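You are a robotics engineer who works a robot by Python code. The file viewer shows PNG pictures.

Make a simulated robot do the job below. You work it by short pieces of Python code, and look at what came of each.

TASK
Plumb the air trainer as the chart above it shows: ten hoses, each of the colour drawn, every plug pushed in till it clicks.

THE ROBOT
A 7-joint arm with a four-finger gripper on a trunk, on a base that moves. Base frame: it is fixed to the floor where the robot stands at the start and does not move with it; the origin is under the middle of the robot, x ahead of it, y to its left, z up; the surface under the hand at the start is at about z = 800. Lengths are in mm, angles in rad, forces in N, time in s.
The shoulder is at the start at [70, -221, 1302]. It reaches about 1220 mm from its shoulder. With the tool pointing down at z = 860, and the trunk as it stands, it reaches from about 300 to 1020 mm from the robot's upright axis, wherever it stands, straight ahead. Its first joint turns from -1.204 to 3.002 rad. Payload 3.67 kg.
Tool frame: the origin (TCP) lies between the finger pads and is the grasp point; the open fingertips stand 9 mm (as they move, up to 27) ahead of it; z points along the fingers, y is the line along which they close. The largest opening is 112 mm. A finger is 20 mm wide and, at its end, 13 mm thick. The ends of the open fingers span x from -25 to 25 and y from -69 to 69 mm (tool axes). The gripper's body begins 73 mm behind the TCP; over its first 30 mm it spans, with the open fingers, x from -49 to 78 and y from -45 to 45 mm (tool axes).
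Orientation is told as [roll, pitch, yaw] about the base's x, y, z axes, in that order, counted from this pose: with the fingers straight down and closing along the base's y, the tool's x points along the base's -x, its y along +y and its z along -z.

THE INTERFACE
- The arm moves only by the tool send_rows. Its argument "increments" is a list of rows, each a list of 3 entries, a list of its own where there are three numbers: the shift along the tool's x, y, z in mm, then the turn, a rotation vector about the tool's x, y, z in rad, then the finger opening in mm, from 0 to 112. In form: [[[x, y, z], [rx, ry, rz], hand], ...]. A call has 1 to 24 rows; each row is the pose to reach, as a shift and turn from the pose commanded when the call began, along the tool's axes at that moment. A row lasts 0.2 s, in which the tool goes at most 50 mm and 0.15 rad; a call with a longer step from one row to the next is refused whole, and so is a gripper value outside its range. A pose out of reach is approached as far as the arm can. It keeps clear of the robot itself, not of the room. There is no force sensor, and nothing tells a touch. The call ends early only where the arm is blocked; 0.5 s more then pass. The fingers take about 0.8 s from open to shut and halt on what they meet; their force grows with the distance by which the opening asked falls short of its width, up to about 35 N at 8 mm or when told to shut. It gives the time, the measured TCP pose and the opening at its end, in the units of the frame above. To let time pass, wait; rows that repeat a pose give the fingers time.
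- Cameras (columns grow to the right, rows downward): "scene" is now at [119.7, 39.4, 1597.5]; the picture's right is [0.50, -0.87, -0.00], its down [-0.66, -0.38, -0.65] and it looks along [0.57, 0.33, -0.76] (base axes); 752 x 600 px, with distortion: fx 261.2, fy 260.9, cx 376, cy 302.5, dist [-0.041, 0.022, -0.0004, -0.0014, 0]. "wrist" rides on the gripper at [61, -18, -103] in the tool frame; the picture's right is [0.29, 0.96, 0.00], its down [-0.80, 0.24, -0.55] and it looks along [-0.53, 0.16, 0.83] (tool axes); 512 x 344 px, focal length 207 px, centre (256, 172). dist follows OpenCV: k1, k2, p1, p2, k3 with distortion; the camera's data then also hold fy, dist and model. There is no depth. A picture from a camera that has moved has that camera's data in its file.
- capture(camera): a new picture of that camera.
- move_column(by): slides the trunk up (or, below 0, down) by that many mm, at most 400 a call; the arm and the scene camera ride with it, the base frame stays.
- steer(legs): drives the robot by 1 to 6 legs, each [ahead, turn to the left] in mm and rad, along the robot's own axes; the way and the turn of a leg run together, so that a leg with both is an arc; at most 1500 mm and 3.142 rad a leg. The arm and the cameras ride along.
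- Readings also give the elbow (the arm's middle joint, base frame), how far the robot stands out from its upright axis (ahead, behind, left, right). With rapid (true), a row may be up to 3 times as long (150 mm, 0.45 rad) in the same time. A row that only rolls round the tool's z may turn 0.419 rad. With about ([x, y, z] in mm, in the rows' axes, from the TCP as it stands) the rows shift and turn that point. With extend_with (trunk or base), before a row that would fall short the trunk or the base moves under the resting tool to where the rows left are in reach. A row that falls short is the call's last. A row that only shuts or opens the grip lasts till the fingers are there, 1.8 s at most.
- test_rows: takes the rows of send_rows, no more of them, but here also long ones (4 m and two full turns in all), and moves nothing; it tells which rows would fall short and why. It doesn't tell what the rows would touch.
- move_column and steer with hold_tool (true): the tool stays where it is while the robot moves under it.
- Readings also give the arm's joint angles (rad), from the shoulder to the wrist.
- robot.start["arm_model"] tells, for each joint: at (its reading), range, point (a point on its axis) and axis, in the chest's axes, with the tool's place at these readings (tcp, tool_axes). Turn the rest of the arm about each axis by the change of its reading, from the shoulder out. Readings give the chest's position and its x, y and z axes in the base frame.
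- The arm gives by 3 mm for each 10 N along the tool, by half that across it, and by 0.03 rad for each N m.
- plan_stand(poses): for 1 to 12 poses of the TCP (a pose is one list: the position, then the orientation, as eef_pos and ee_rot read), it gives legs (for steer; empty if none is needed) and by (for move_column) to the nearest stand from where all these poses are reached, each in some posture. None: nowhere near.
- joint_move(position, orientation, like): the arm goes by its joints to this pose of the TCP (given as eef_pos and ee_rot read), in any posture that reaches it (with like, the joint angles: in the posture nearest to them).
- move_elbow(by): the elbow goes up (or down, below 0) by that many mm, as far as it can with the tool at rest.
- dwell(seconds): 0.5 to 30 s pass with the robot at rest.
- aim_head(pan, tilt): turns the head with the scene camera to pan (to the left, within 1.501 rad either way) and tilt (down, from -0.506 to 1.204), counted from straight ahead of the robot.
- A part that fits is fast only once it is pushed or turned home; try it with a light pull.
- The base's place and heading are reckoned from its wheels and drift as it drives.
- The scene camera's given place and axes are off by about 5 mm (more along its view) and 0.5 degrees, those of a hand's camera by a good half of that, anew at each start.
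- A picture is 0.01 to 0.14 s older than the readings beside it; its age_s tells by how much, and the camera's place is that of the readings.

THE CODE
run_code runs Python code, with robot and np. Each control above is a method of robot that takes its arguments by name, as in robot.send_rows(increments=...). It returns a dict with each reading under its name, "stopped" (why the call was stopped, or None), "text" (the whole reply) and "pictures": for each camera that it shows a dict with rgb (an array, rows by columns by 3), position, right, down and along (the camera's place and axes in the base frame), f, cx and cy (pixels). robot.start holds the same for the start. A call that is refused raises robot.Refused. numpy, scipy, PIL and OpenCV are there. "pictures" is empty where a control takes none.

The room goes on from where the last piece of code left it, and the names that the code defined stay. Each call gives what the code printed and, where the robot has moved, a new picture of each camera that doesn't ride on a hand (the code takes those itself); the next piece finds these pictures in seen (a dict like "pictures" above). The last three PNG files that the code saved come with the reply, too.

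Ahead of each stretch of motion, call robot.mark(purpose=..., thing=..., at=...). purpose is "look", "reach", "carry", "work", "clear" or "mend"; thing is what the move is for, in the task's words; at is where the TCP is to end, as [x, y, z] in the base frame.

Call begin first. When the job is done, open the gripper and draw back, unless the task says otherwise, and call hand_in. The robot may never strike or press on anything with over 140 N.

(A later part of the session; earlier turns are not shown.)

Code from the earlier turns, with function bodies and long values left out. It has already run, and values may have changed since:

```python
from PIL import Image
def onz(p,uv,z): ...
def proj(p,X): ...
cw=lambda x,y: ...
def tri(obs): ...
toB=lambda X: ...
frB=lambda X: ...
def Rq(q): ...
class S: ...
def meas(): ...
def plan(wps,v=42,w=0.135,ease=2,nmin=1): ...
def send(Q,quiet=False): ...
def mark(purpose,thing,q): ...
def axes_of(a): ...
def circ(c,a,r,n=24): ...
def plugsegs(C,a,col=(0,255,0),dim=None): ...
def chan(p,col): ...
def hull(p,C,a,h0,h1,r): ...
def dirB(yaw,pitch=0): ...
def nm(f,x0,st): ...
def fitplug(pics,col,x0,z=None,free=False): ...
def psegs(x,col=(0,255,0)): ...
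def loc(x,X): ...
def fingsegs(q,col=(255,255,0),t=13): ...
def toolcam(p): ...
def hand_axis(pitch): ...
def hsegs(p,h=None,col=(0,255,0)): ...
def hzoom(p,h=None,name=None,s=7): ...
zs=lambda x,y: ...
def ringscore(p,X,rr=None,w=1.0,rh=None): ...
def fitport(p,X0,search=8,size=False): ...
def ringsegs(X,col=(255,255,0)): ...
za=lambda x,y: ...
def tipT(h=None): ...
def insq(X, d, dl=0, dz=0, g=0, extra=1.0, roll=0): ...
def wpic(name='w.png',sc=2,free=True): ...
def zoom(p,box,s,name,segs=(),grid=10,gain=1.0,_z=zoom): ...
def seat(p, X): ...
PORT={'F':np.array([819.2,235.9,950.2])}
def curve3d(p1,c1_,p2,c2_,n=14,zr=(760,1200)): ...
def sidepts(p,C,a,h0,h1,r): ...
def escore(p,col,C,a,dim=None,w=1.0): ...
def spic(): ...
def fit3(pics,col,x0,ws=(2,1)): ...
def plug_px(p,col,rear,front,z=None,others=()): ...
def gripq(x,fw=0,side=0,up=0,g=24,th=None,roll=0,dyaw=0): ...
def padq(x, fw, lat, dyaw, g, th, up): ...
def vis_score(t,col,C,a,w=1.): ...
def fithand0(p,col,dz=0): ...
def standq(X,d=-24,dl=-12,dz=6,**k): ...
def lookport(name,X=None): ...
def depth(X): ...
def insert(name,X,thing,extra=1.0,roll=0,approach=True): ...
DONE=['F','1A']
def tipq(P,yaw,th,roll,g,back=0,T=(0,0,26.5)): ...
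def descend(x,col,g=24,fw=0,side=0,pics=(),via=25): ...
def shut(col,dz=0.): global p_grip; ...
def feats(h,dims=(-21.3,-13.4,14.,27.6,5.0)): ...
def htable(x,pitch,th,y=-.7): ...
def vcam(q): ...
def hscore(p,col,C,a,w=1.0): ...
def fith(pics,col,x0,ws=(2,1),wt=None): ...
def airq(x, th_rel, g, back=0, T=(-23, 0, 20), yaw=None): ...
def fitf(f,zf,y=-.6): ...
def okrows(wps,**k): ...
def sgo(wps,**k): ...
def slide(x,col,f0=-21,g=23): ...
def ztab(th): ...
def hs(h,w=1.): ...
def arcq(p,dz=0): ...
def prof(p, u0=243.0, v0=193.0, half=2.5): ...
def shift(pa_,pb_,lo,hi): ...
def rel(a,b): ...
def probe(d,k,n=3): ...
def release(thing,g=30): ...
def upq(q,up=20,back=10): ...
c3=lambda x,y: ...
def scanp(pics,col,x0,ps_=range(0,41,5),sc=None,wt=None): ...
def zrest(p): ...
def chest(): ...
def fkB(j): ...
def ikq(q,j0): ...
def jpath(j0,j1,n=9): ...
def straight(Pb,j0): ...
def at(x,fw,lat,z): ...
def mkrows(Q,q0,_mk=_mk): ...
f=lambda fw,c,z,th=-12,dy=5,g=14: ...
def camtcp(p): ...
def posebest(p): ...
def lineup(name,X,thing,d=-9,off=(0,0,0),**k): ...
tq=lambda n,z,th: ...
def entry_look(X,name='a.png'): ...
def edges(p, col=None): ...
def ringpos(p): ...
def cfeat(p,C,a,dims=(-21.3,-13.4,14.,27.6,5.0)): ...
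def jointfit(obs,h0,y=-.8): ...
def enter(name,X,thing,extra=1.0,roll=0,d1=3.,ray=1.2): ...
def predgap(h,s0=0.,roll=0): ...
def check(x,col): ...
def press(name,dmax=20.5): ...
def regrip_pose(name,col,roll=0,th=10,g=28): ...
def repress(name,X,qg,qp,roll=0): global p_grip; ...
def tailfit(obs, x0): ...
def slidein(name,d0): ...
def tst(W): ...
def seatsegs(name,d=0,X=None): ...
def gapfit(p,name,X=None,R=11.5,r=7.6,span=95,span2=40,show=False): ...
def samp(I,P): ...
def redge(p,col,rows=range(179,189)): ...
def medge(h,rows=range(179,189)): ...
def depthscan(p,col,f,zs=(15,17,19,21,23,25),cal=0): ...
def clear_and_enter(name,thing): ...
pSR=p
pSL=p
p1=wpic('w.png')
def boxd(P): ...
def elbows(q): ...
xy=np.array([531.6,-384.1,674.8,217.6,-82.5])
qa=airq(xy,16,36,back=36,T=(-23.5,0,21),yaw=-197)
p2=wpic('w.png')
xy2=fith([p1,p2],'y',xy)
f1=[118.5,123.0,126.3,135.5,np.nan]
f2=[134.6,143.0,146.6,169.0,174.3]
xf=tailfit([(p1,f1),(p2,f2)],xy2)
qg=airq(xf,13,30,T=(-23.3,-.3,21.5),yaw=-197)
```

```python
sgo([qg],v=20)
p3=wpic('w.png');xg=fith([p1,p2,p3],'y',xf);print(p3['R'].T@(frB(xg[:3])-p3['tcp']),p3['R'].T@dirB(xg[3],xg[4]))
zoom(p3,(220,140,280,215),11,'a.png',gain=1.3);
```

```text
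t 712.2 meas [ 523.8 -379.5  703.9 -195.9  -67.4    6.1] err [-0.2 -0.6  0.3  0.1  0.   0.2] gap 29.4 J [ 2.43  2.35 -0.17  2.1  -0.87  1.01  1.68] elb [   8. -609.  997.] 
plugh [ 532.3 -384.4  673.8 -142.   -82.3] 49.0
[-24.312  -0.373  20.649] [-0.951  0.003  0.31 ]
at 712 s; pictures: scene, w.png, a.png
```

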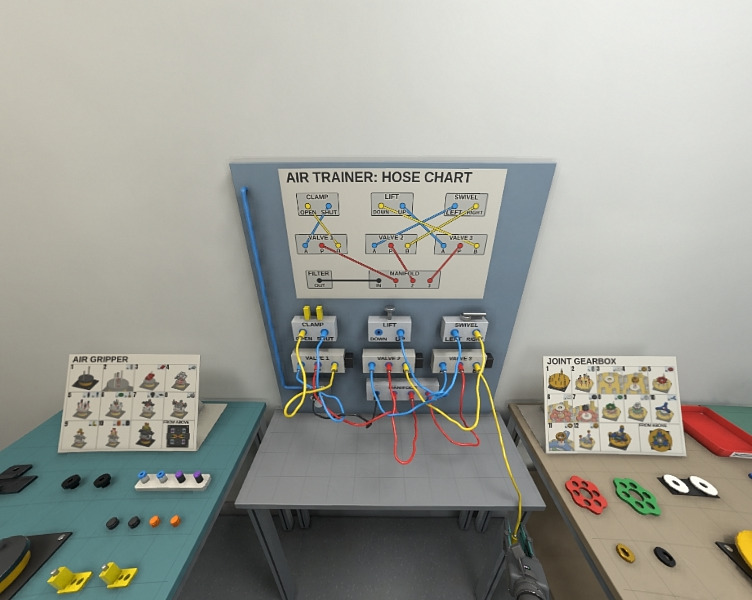

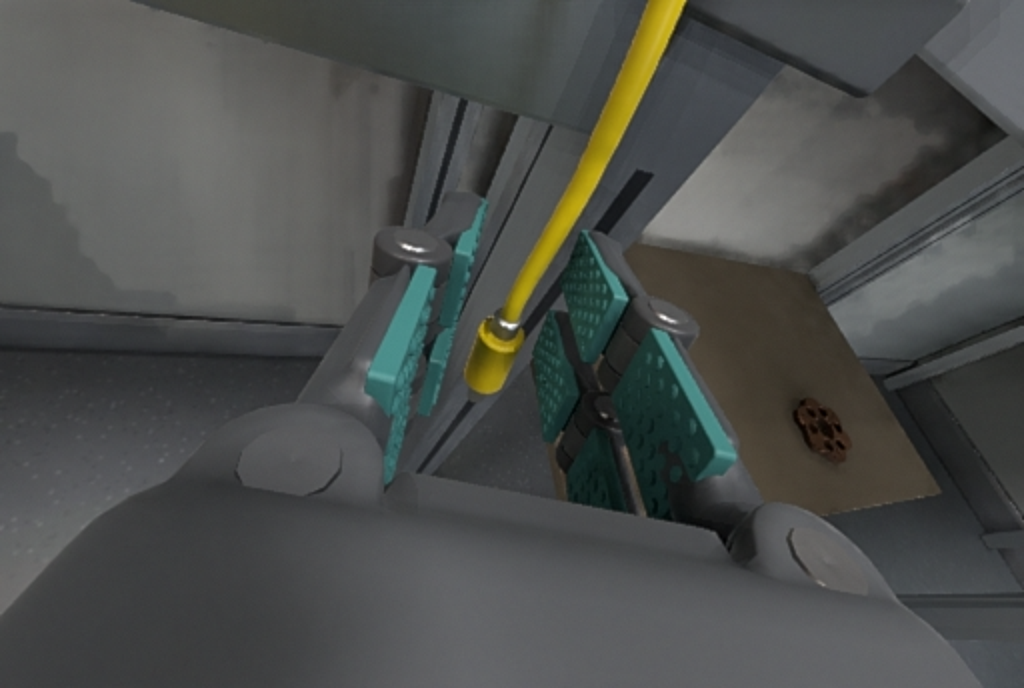

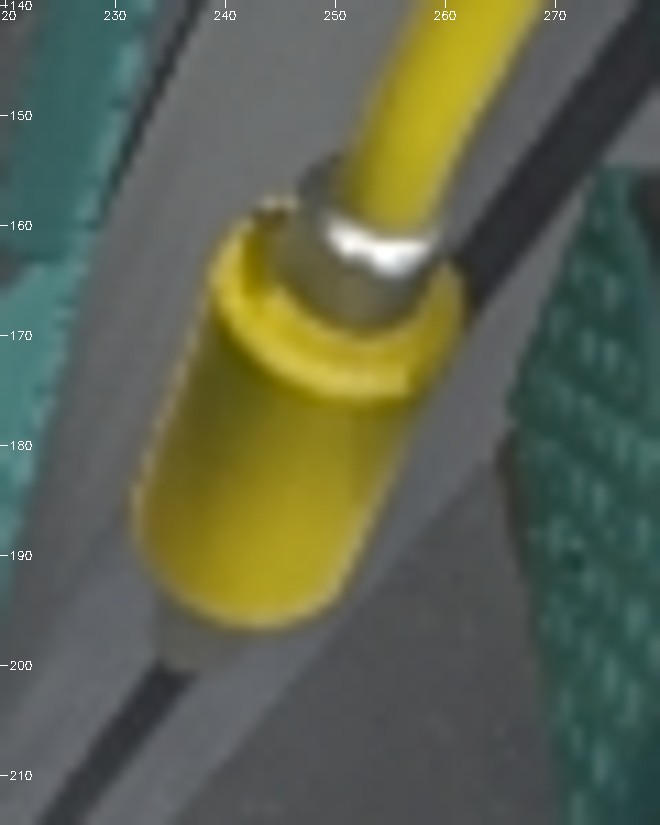

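```python
f3=[160.4,169.8,174.4,196.9,201.0]
xf=tailfit([(p1,f1),(p2,f2),(p3,f3)],xg);xf2=tailfit([(p2,f2),(p3,f3)],xg)
send([np.r_[S.q,0]]);p_grip=wpic(None,free=False);S.col='y'
zoom(p_grip,(220,140,280,215),11,'a.png',gain=1.5);print(redge(p_grip,'y').round(1))
```

```text
in tool [-23.5  20.7  13.5] [ 1.9  0.3  0.7 -0.1  1.1  0.2  0.1 -0.1  1.4  0.1 -1.4 -1.4 -1.2  0.1] -> [ 532.7 -384.4  674.5 -161.7  -78.9]
in tool [-19.7  15.   16. ] [ 0.4 -0.5 -0.3 -0.6  0.6  1.  -0.4 -0.2 -0.4  0.3] -> [ 529.2 -382.7  680.2 -152.6  -80.9]
t 712.7 meas [ 524.1 -379.8  703.6 -195.9  -67.3    6.1] err [ 0.1 -0.9 -0.   0.1  0.   0.1] gap 15.5 J [ 2.43  2.35 -0.17  2.1  -0.87  1.01  1.68] elb [   9. -605.  997.] 
[256.5 255.9 255.2 254.6 254.1 253.7 253.4 252.9 252.6 252.3]
at 713 s; pictures: scene, a.png
```

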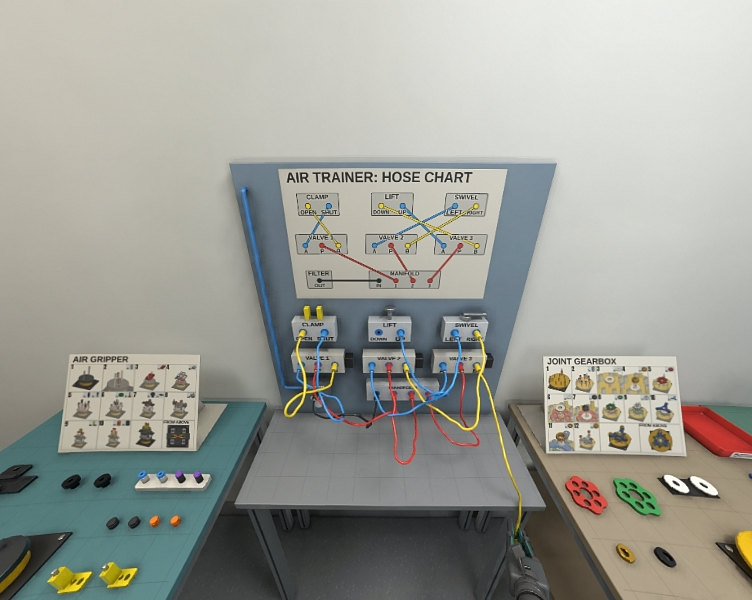

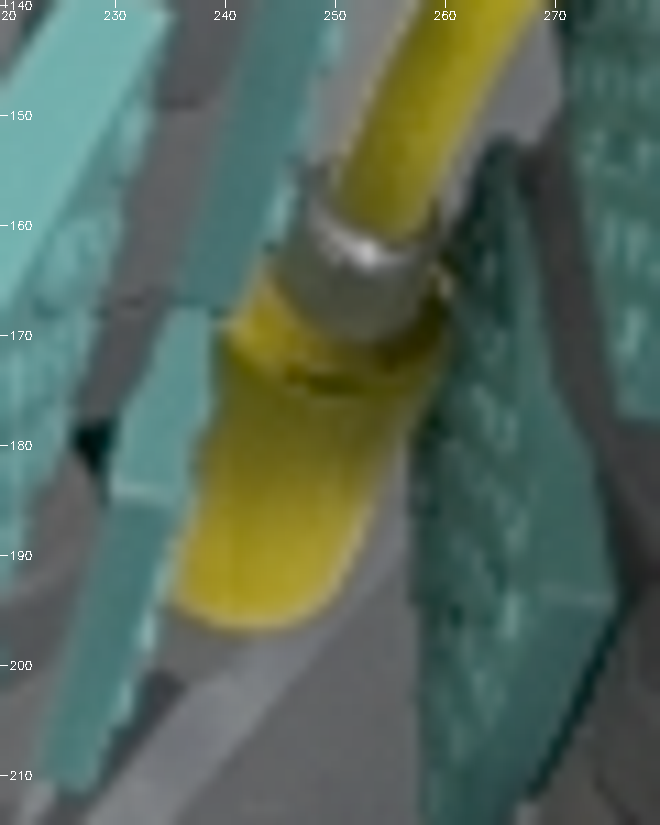

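```python
fg=np.array([161.0,170.7,175.2,197.2,201.4]);fitf(fg,lambda x,p_:19.7,y=-.6)
X=PORT['L_DOWN']+[2,0,0];qs=standq(X,dl=-9,dz=4,extra=.5,roll=0)
W=[(497,-373,728,-194,-61,4,0),(483,-372,802,-185,-36,0,0),(496,-378,887,-165,-11,0,0),(545,-385,992,-118,2,0,0),(580,-340,1110,-62,10,0,0),(602,-230,1198,-22,15,0,0),(640,-85,1226,-5,15,0,0)]
tst(W)
mark('carry','yellow hose plug to lift DOWN',qs)
sgo(W,v=38)
ps=spic();zoom(ps,(300,290,520,490),5,'s.png',gain=1.25);pw=wpic('w.png')
```

```text
hand [-23.9  -0.6  19.7  14.4] [ 1.2 -0.7 -0.6 -0.5  0.5] tip [-51.   -0.6  26.6]
every row is in reach
t 720.7 meas [ 638.   -82.4 1226.    -4.8   15.     0. ] err [-2.   2.6 -0.   0.2 -0.   0. ] gap 16.1 J [ 1.94  1.06  1.47  2.26  1.59  1.62 -1.61] elb [ 495. -549. 1404.]
at 723 s; pictures: scene, s.png, w.png
```

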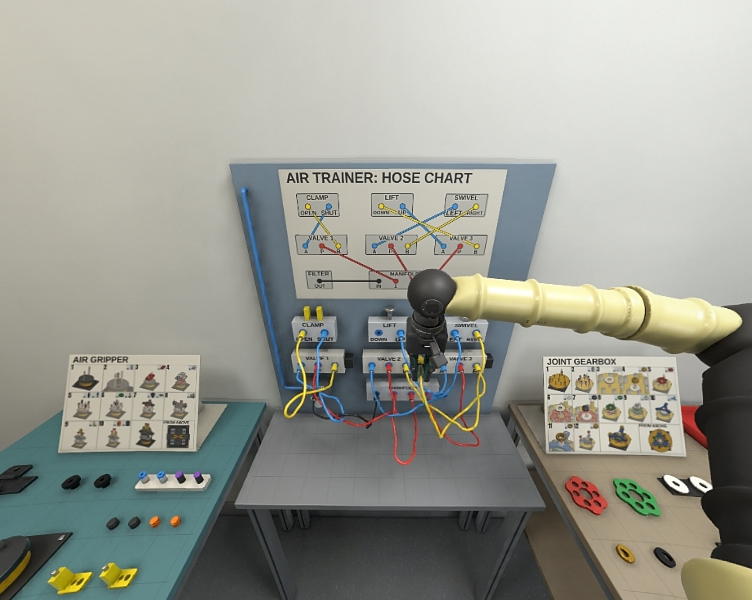

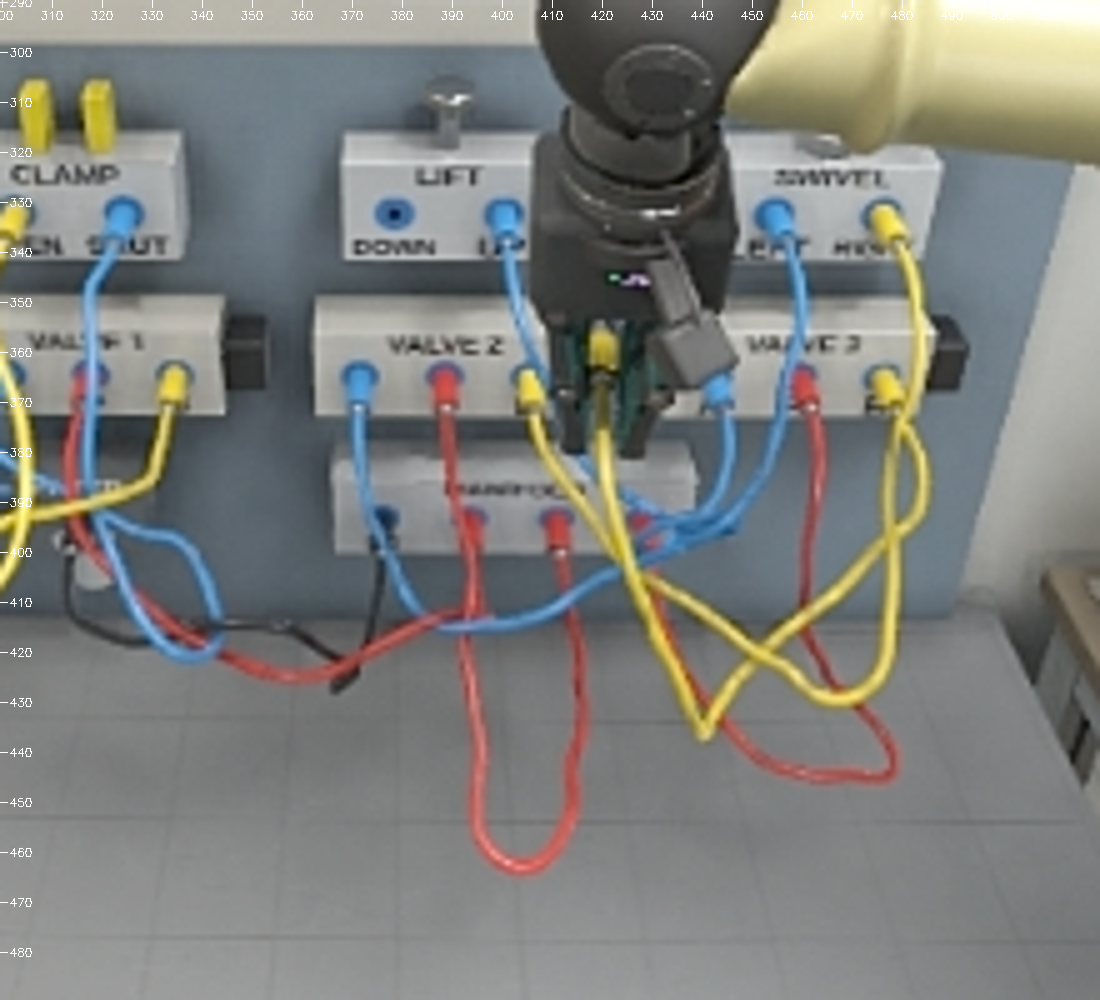

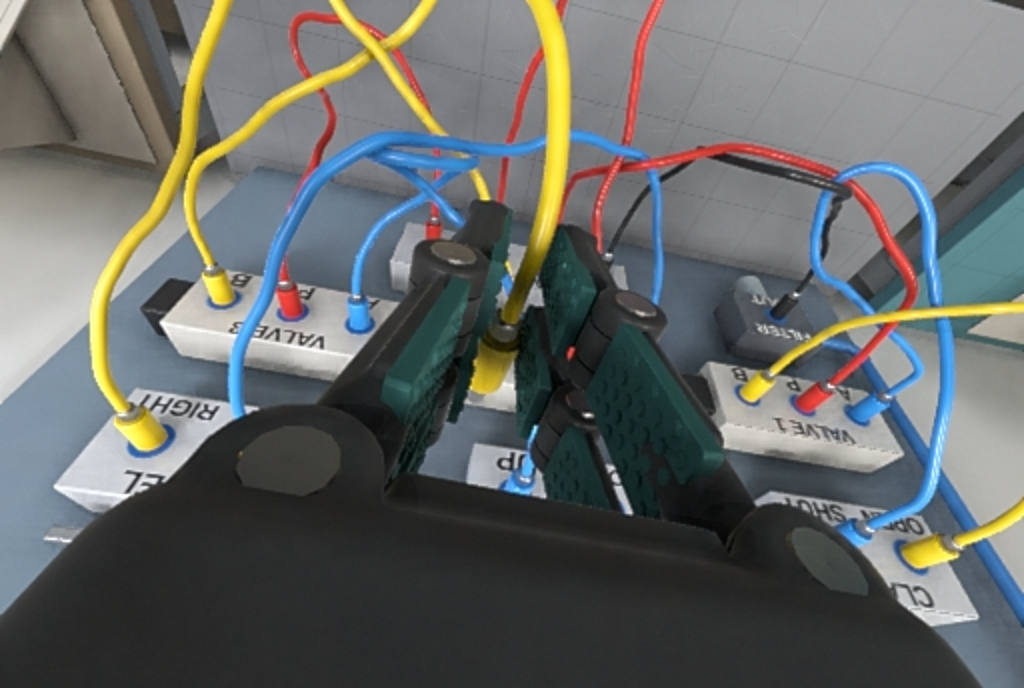

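```python
pmid=pw
sgo([(692,-8,1222,0,15,0,0),qs],v=26)
p,X2,X3=lookport('L_DOWN',X)
ps=spic();zoom(ps,(300,290,520,490),5,'s.png',gain=1.25);
```

```text
t 727.5 meas [ 743.4   11.8 1216.1    0.2   14.8   -0.2] err [ 1.2  2.2 -0.4 -0.1 -0.1 -0.2] gap 16.1 J [ 1.88  0.83  1.45  1.97  1.55  1.54 -1.75] elb [ 563. -455. 1414.] 
L_DOWN prior [ 822.4   18.3 1199.8] on face [ 822.4   18.5 1199.4] on row [ 821.8   18.4 1199.8] score 90
hand shift [ 0.8 -0.3 -0.6] 29
at 730 s; pictures: scene, w.png, a.png, s.png
```

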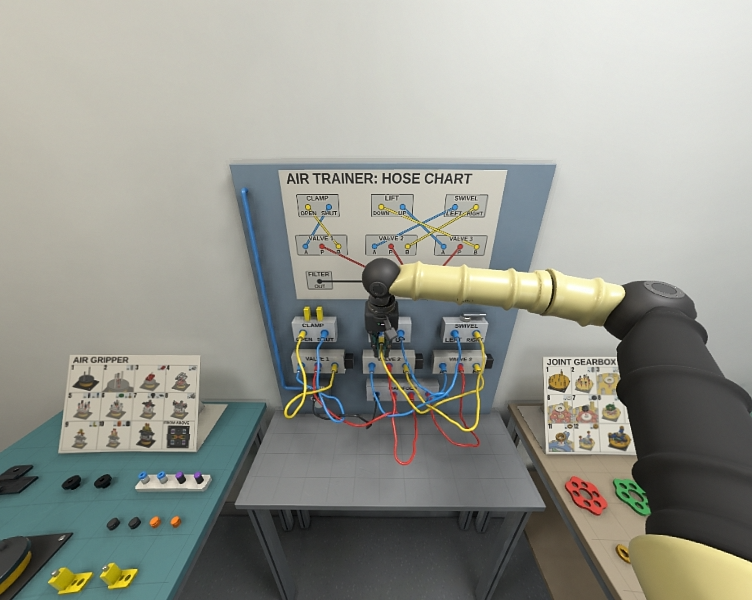

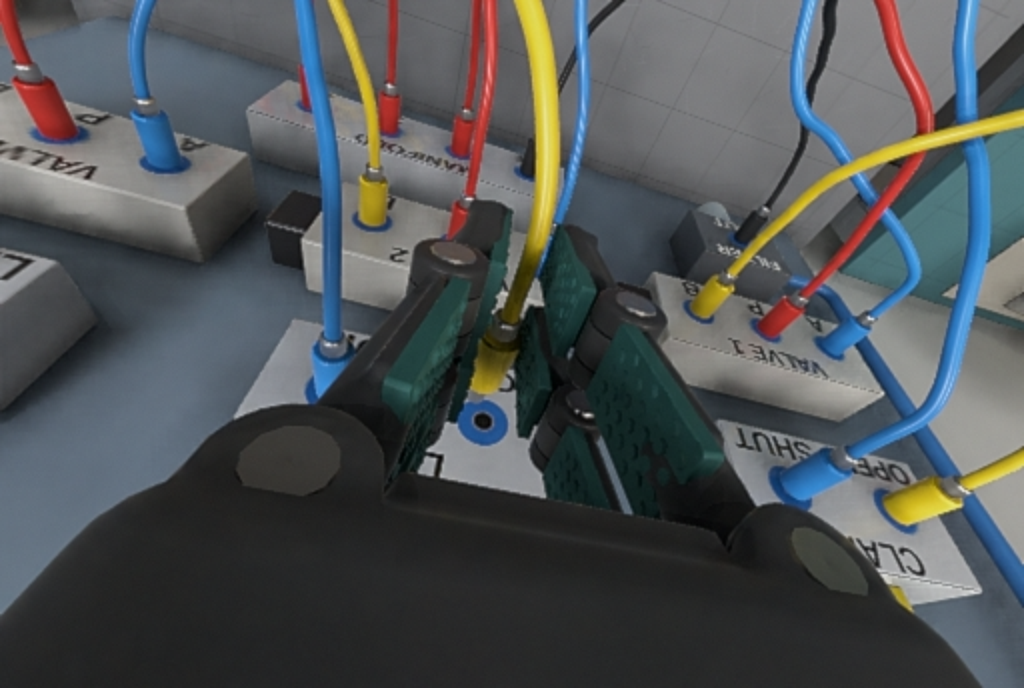

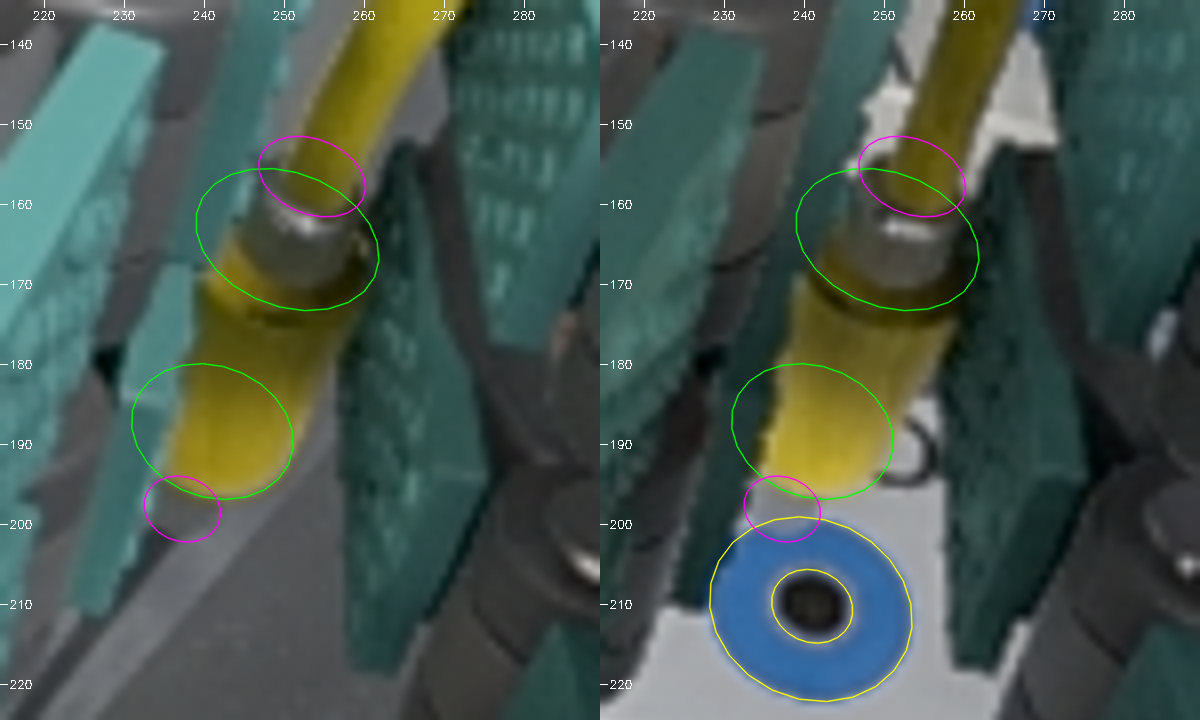

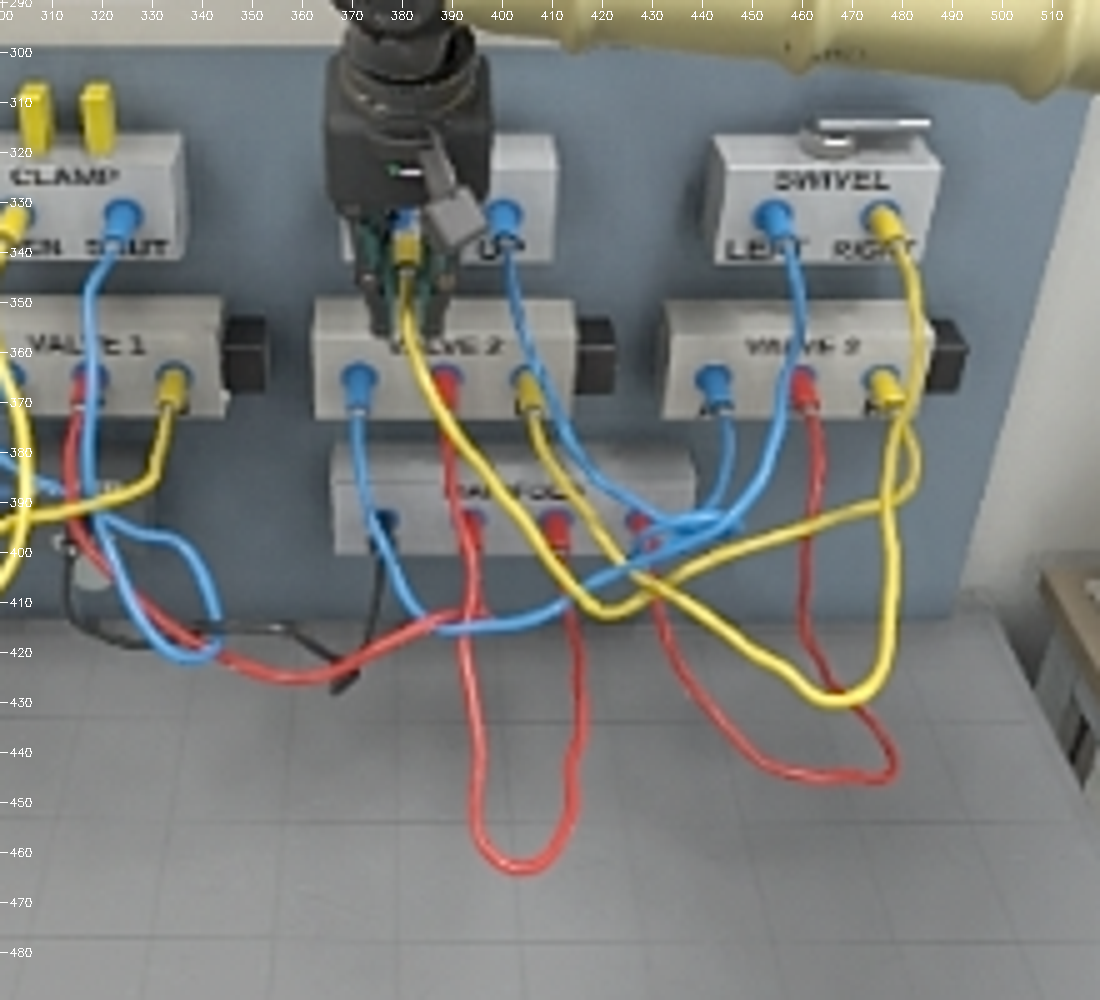

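```python
pLD=p
X=np.array([822.0,17.6,1199.7])
enter('L_DOWN',X,'yellow hose plug into lift DOWN',extra=1.0,roll=0,d1=3.,ray=1.0);
```

```text
ring on axis at depth 8.4 miss px [1.1 0.4] score 32 seat (np.float64(3.3), np.float64(44.8)) arm depth [1.8 1.9 0.2] cam [2.2 1.7 0.5] tilt err 0.0
at 733 s; pictures: scene, a.png
```

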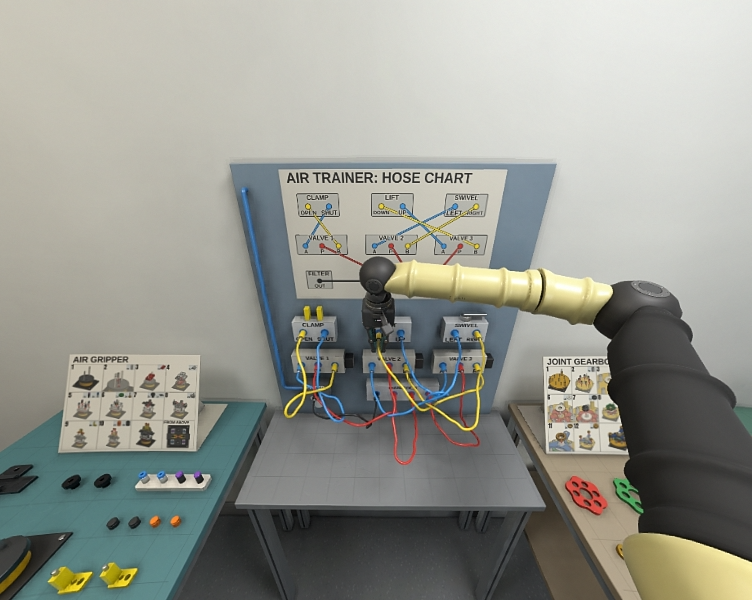

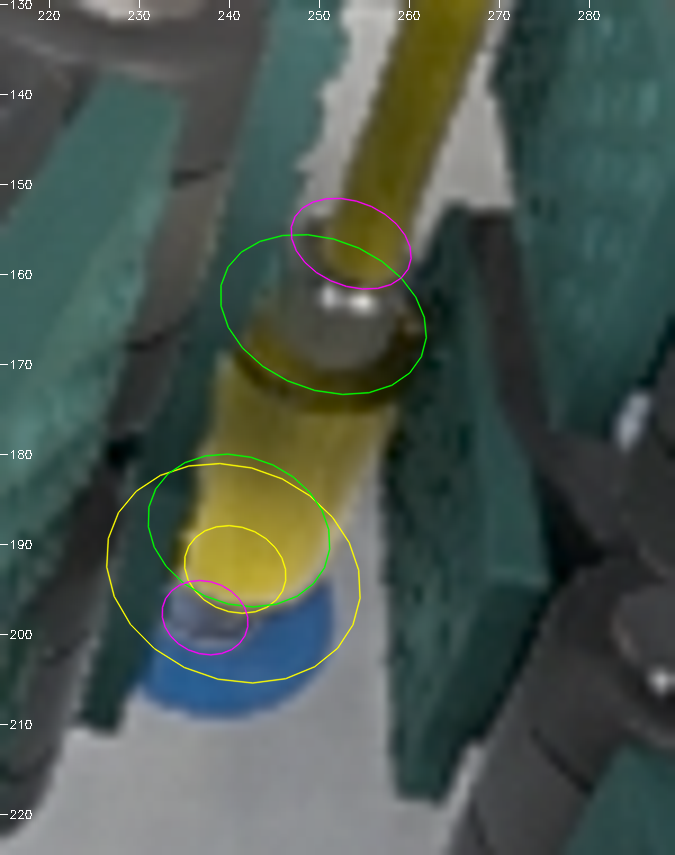

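```python
S.X=X=X+[0,.3,0]
r=slidein('L_DOWN',3.3);print(r,[gapfit(pp,'L_DOWN') for pp in S.pics[-2:]])
```

```text
seat 3.3 -> 6.1 arm [ 5.4  0.  -0.6] tilt err 0.0
pressed: tip at [12.8  1.7  0.3] seat 13.7 edges [ 8.42 13.37  4.95] tilt err -0.6
pulled to 11.1 : tip at [14.   1.5 -0.3] edges [ 8.42 13.68  5.25] moved px 0.3
HOLDS port est [ 822.9   19.5 1199.7]
True [(np.float64(-0.05), array([ 1.6, -0.8]), np.float64(0.15)), (np.float64(0.6), array([ 1.1, -0.5]), np.float64(0.15))]
at 736 s; pictures: scene, a.png
```

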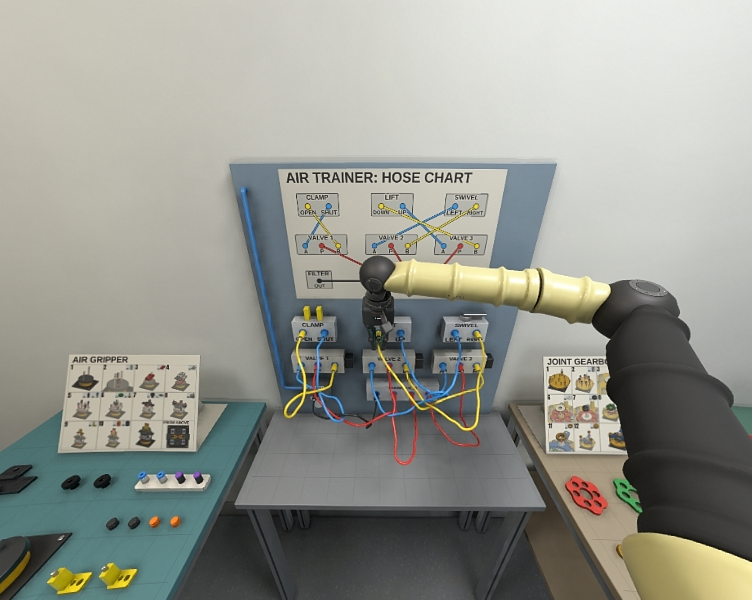

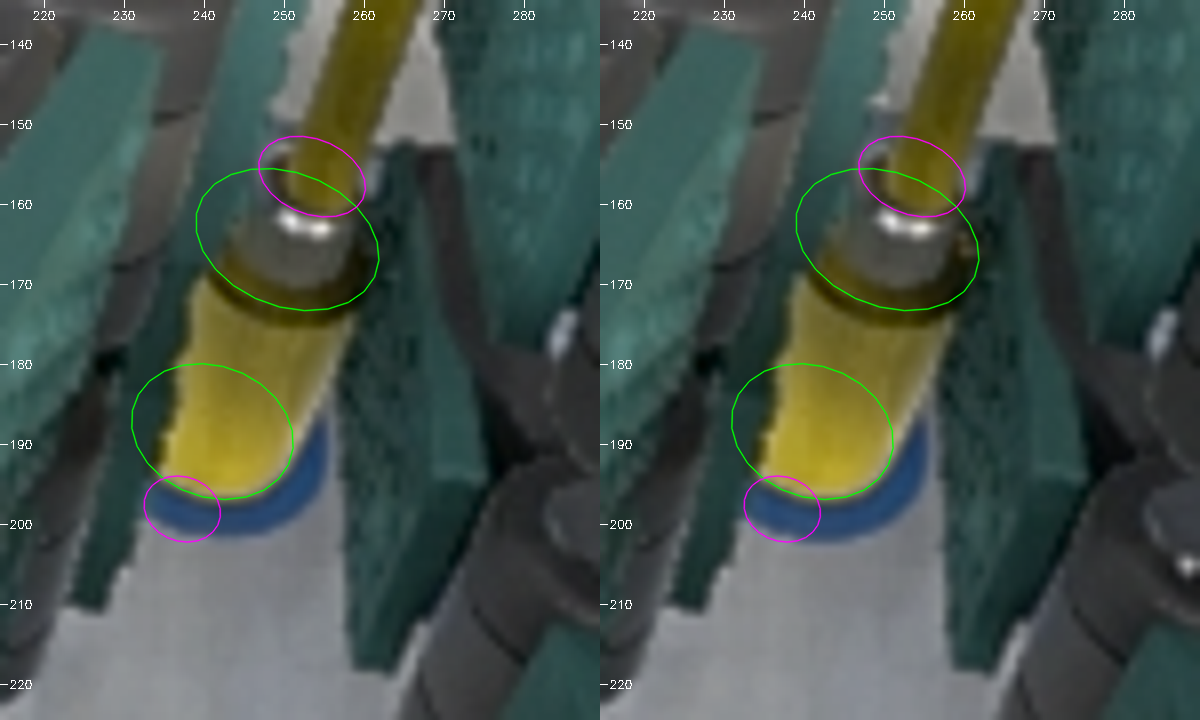

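```python
DONE.append('L_DOWN')
PEST={k:v.copy() for k,v in PORT.items()}
for k in PEST: PEST[k][0]=821.8-0.0125*(PEST[k][1]-18)
def survey(pics,names_,dmax=330):
    out={}
    for pp in pics:
        for n_ in names_:
            C=frB(PEST[n_]);v=pp['position']-C;d=np.linalg.norm(v)
            if d>dmax or -v@pp['along']<50: continue
            u=proj(pp,C)
            if not(14<u[0]<498 and 25<u[1]<275): continue
            g,y,sc=gapfit(pp,n_,PEST[n_])
            if sc>.11 and abs(y).max()<3.9: out.setdefault(n_,[]).append((pp['id'],float(g),round(float(sc),2),int(d)))
    return out
sv=survey([pSR,pSL,pmid,pLD]+S.pics[-4:],DONE)
for k in DONE: print(k,sv.get(k))
```

```text
F None
1A None
IN None
C_SHUT [(290, 2.42, 0.16, 268), (291, 2.73, 0.21, 245), (292, 2.67, 0.21, 244), (293, 2.81, 0.21, 239), (294, 2.84, 0.21, 238)]
2A None
1P None
1B None
C_OPEN [(290, 0.69, 0.14, 318), (291, 0.56, 0.14, 297), (292, 0.63, 0.14, 296), (293, 0.71, 0.14, 292), (294, 0.78, 0.14, 291)]
3B None
M1 None
2P [(294, 1.19, 0.12, 254)]
M2 None
M3 None
2B [(291, 0.92, 0.12, 271), (292, 1.05, 0.12, 268), (293, 1.1, 0.12, 266), (294, 0.9, 0.12, 263)]
3A [(291, -1.2, 0.16, 324), (292, -1.45, 0.15, 322), (293, -0.92, 0.14, 320), (294, -0.78, 0.16, 318)]
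L_UP [(266, 0.82, 0.17, 321), (277, 0.78, 0.18, 270), (291, 1.01, 0.27, 177), (292, 0.68, 0.27, 173), (293, 0.77, 0.27, 168), (294, 0.75, 0.28, 167)]
3P None
S_RIGHT [(266, 6.13, 0.19, 197)]
S_LEFT [(277, 6.22, 0.2, 195)]
L_DOWN [(277, 3.71, 0.16, 320), (290, 6.18, 0.2, 194), (291, 5.32, 0.16, 170), (292, 5.11, 0.15, 167), (293, -0.05, 0.15, 161), (294, 0.58, 0.15, 159)]
at 736 s; pictures: none, as the robot has not moved
```

```python
q=release('yellow hose plug in lift DOWN',g=28)
PORT['C_SHUT']=np.array([820.,181.7,1200.])
X,qg,qp=regrip_pose('C_SHUT','b',roll=0,th=11,g=28)
mark('mend','blue hose plug in clamp SHUT, press home',qg)
qu=upq(q,up=30,back=6)
sgo([qu,(qu+qp)/2+[-12,0,12,0,0,0,0],qp],v=34)
pw=wpic('w.png');pCS=pw;print(gapfit(pw,'C_SHUT',X))
print(survey([pw],DONE))
zoom(pw,(195,60,315,200),7,'a.png',fingsegs(qg)+ringsegs(X),gain=1.2);
```

```text
t 739.1 meas [ 772.   183.8 1245.6    0.2   10.8   -0.1] err [-0.3  1.9  0.5 -0.1 -0.2 -0.1] gap 28.0 J [ 1.87  0.49  1.48  1.65  1.65  1.57 -1.74] elb [ 618. -283. 1438.] 
(np.float64(2.75), array([0.6, 0.9]), np.float64(0.21))
{'C_SHUT': [(295, 2.72, 0.21, 185)], 'L_DOWN': [(295, 0.78, 0.18, 237)]}
at 739 s; pictures: scene, w.png, a.png
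```

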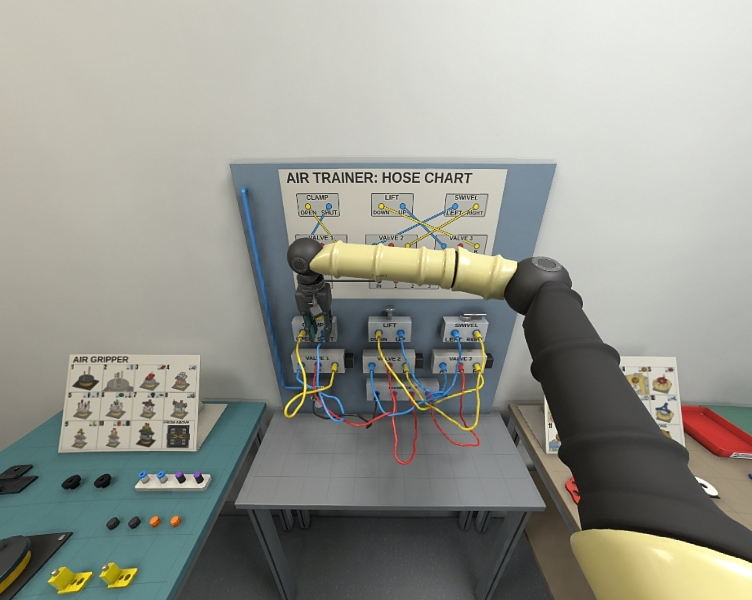

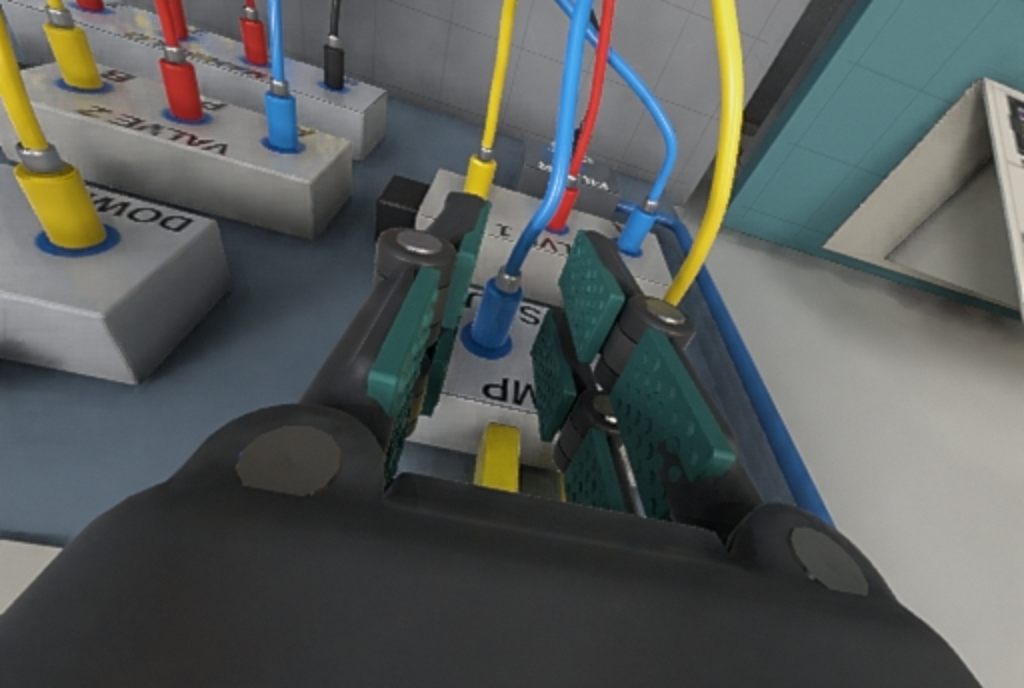

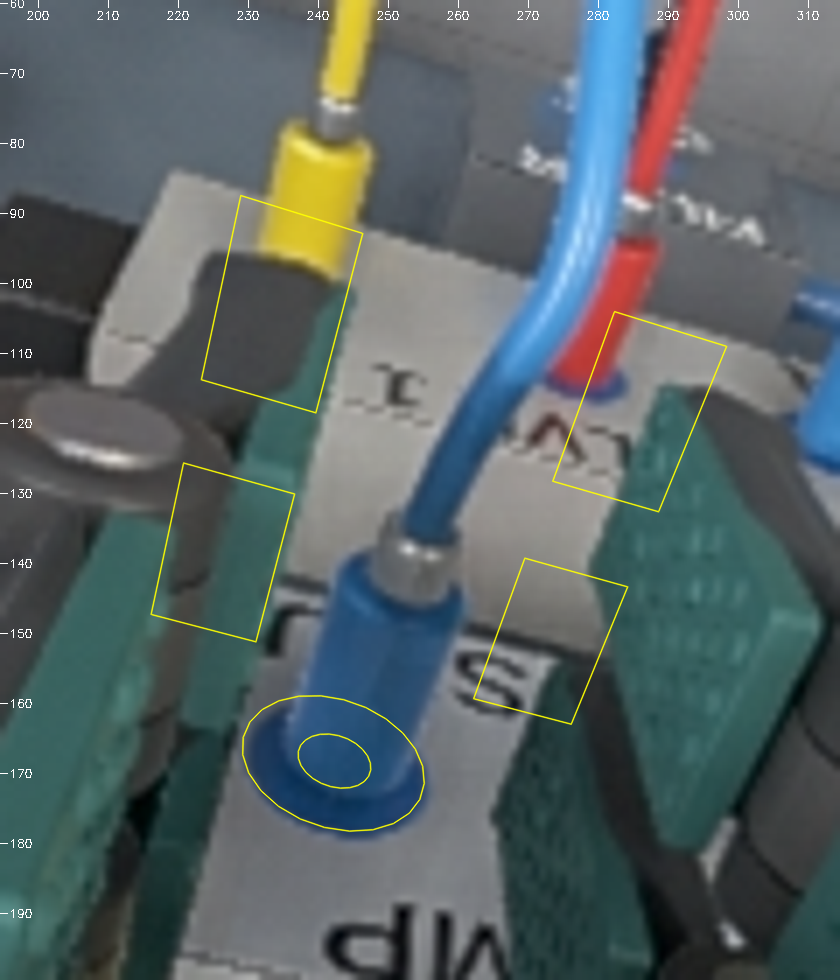

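```python
PORT['C_SHUT']=np.array([821.0,181.6,1200.2])
X,qg,_=regrip_pose('C_SHUT','b',roll=0,th=11,g=32);qg=insq(X,11.6,g=32,extra=0,roll=0)
q0=np.r_[S.q,32]
send([q0+(qg-q0)*f for f in(.3,.7,1)]+[np.r_[qg[:6],0]],quiet=True)
p_grip=wpic(None,free=False);S.X=X;S.k=dict(extra=0,roll=0)
e=(depth(X)+(toB(frB(camtcp(p_grip))+p_grip['R']@tipT())-X))/2
print('as found',ringpos(p_grip),gapfit(p_grip,'C_SHUT',X),seat(p_grip,X),e.round(1),(meas()-S.q).round(1),S.r['finger_gap'])
zoom(p_grip,(215,130,290,215),9,'a.png',ringsegs(X)+[(p_grip['tcp']+a_@p_grip['R'].T,c) for a_,c in hsegs(p_grip)],gain=1.5);
```

```text
as found [ 7.11 14.24  7.13] (np.float64(2.94), array([ 2. , -1.1]), np.float64(0.17)) (np.float64(11.8), np.float64(29.6)) [10.9  2.  -0.7] [-0.4  1.9 -0.  -0.  -0.3  0. ] 16.1
at 741 s; pictures: scene, a.png
```

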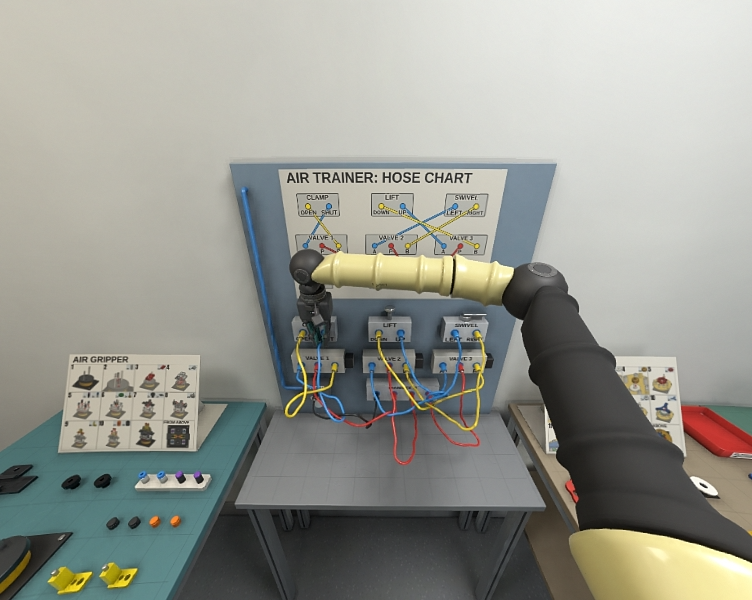

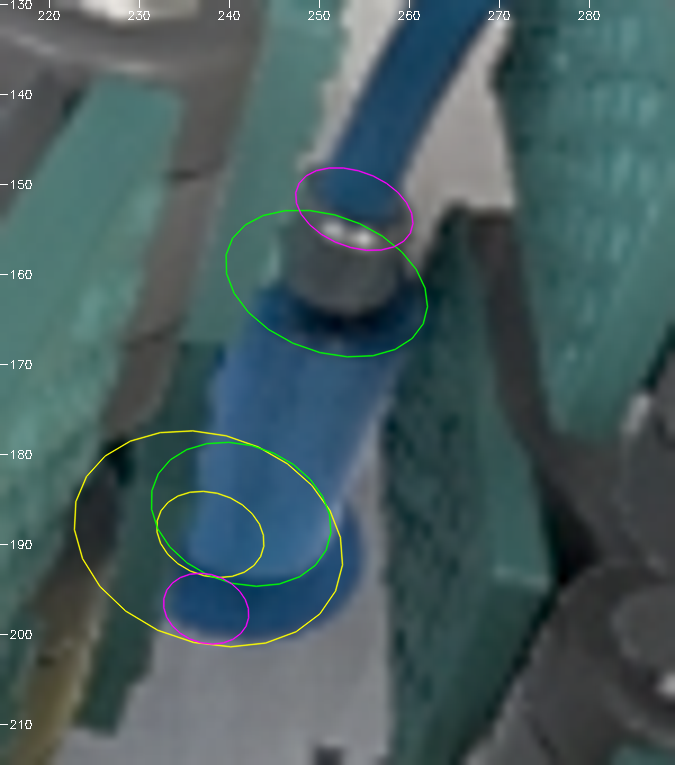

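```python
S.X=X=np.array([821.0,182.6,1200.0]);k=S.k
send([insq(X,d,**k) for d in(8,3,-2,-5,-5)],quiet=True)
p=wpic(None,free=False);X2,u,v=fitport(p,X,search=5);print('clear: arm',depth(X).round(1),'port',X.round(1),X2.round(1),toB(onz(p,u,1200)).round(1),'seat',seat(p,X))
Image.fromarray(np.hstack([zoom(pp,(220,140,280,215),11,None,gain=1.6) for pp in(p_grip,p)])).save('b.png')
```

```text
clear: arm [-5.6  1.1 -1.8] port [ 821.   182.6 1200. ] [ 821.   183.3 1198.7] [ 819.4  183.1 1200. ] seat (np.float64(-4.0), np.float64(39.3))
at 742 s; pictures: scene, b.png
```

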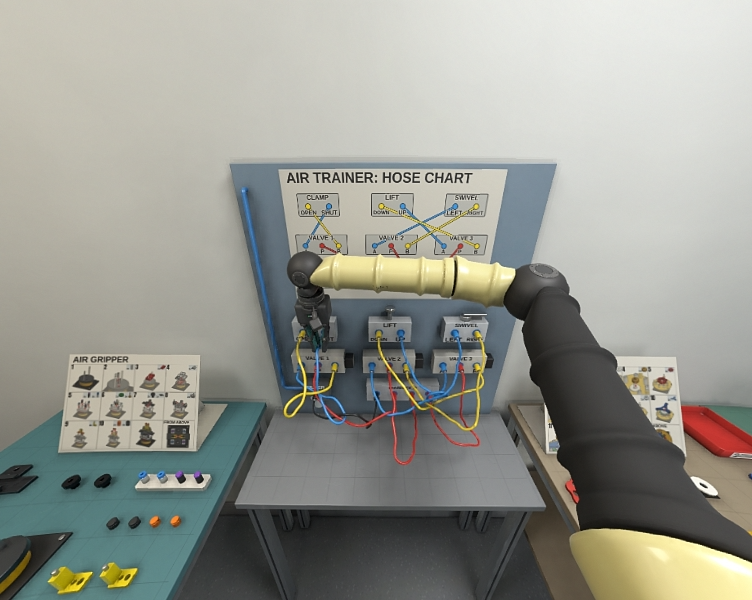

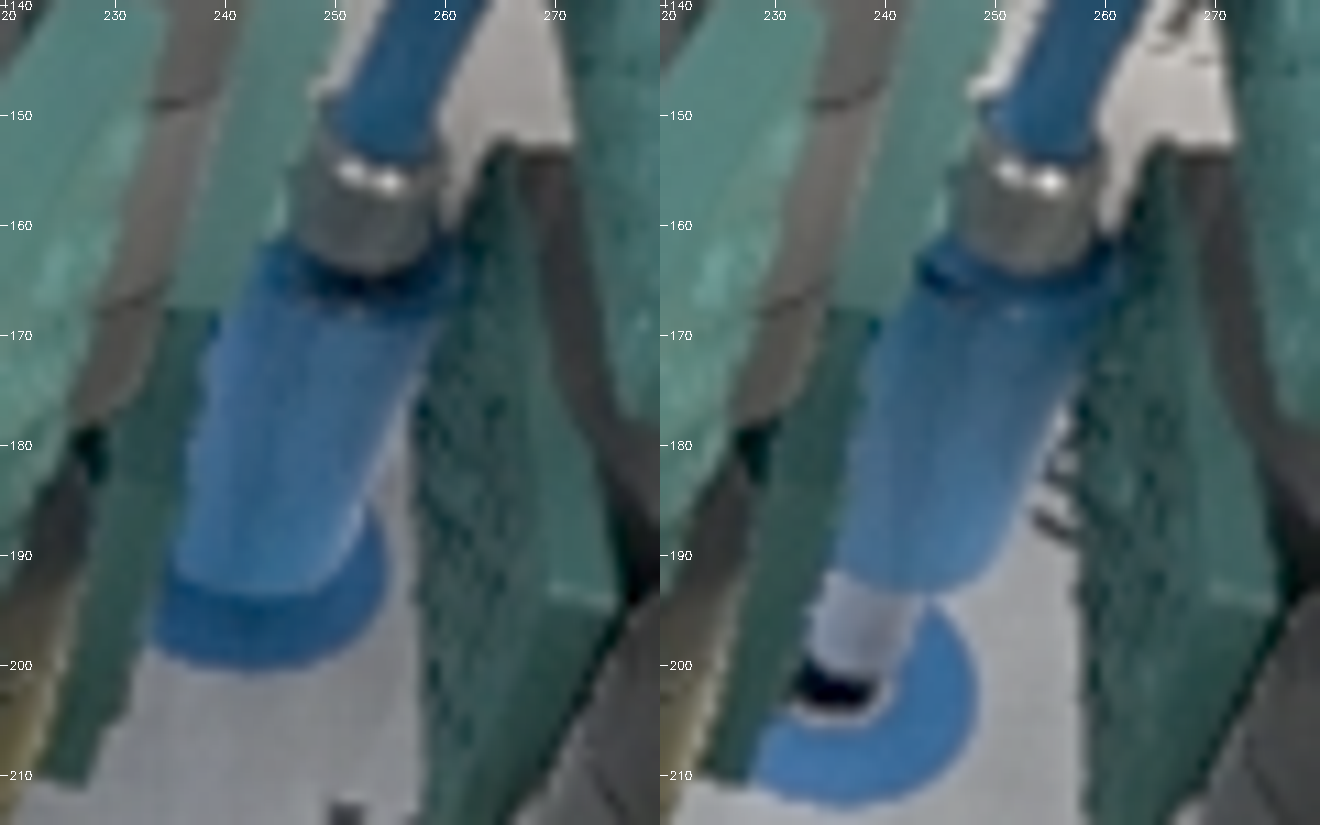

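```python
T0=tipT().copy()
fitf(np.array([154.3,164.5,168.2,193.6,200.7]),lambda x,p_:22.6,y=-.6)
X=np.array([821.0,182.6,1200.0])+toB(Rq(S.q)@(tipT()-T0));print(X.round(1))
X[2]=min(X[2],1200.6);S.X=X;S.k=k=dict(extra=.7,roll=0)
mark('work','blue hose plug into clamp SHUT',insq(X,12.5,**k))
send([insq(X,-3.5,dz=.8,**k),insq(X,-1,dz=.3,**k),insq(X,1,**k),insq(X,3.2,**k),insq(X,3.2,**k)],quiet=True);entry_look(X,'b.png');
```

```text
hand [-22.4  -0.6  22.6   8.1] [ 0.8 -0.7 -0.2  0.   0.1] tip [-50.1  -0.6  26.6]
[ 819.9  182.6 1201.1]
ring on axis at depth 2.1 miss px [-0.1 -0.1] score 25 seat (np.float64(2.9), np.float64(38.5)) arm depth [ 1.7  0.8 -0.9] cam [2.  0.5 0.2] tilt err -0.12
at 743 s; pictures: scene, b.png
```

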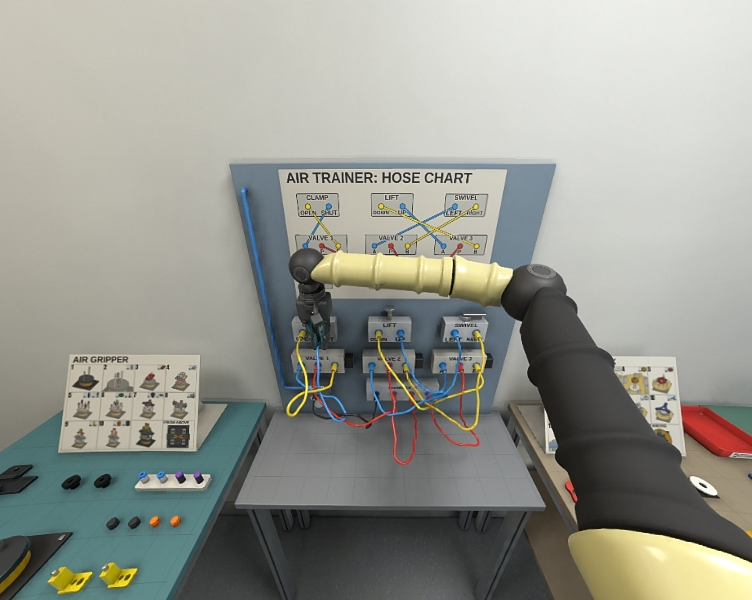

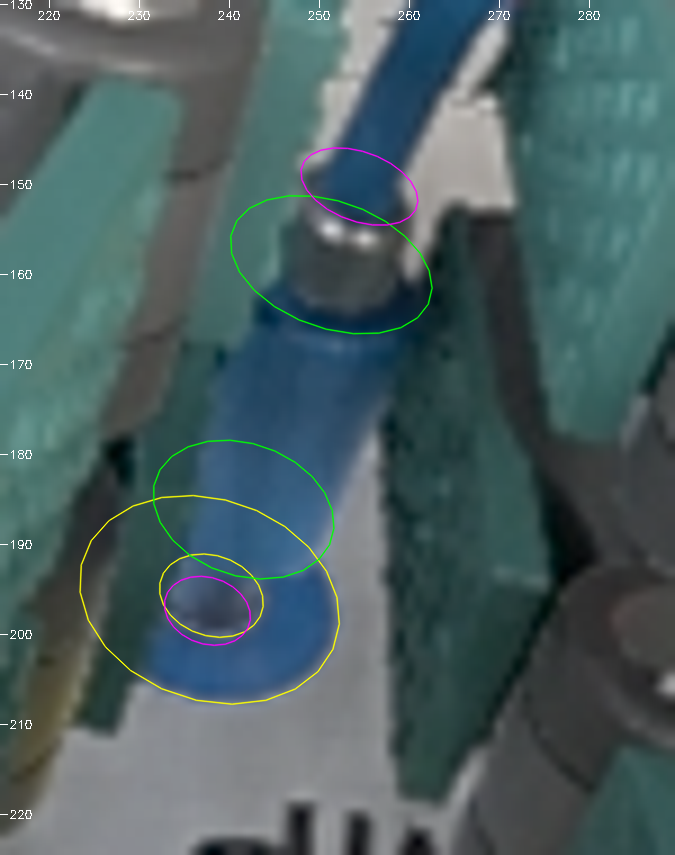

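```python
r=slidein('C_SHUT',3.4);print(r,[gapfit(pp,'C_SHUT',PEST['C_SHUT']) for pp in S.pics[-2:]])
```

```text
seat 2.9 -> 6.4 arm [ 6.2  0.6 -0.9] tilt err -0.12
pressed: tip at [13.   1.5 -0.1] seat 13.4 edges [ 7.68 12.68  5.01] tilt err -0.9
pulled to 11.3 : tip at [12.2  1.1 -0.5] edges [ 7.7  12.96  5.27] moved px 0.26
HOLDS port est [ 820.   183.9 1200.3]
True [(np.float64(0.45), array([2.1, 0.6]), np.float64(0.17)), (np.float64(0.98), array([ 2.1, -0.4]), np.float64(0.17))]
at 747 s; pictures: scene, a.png
```

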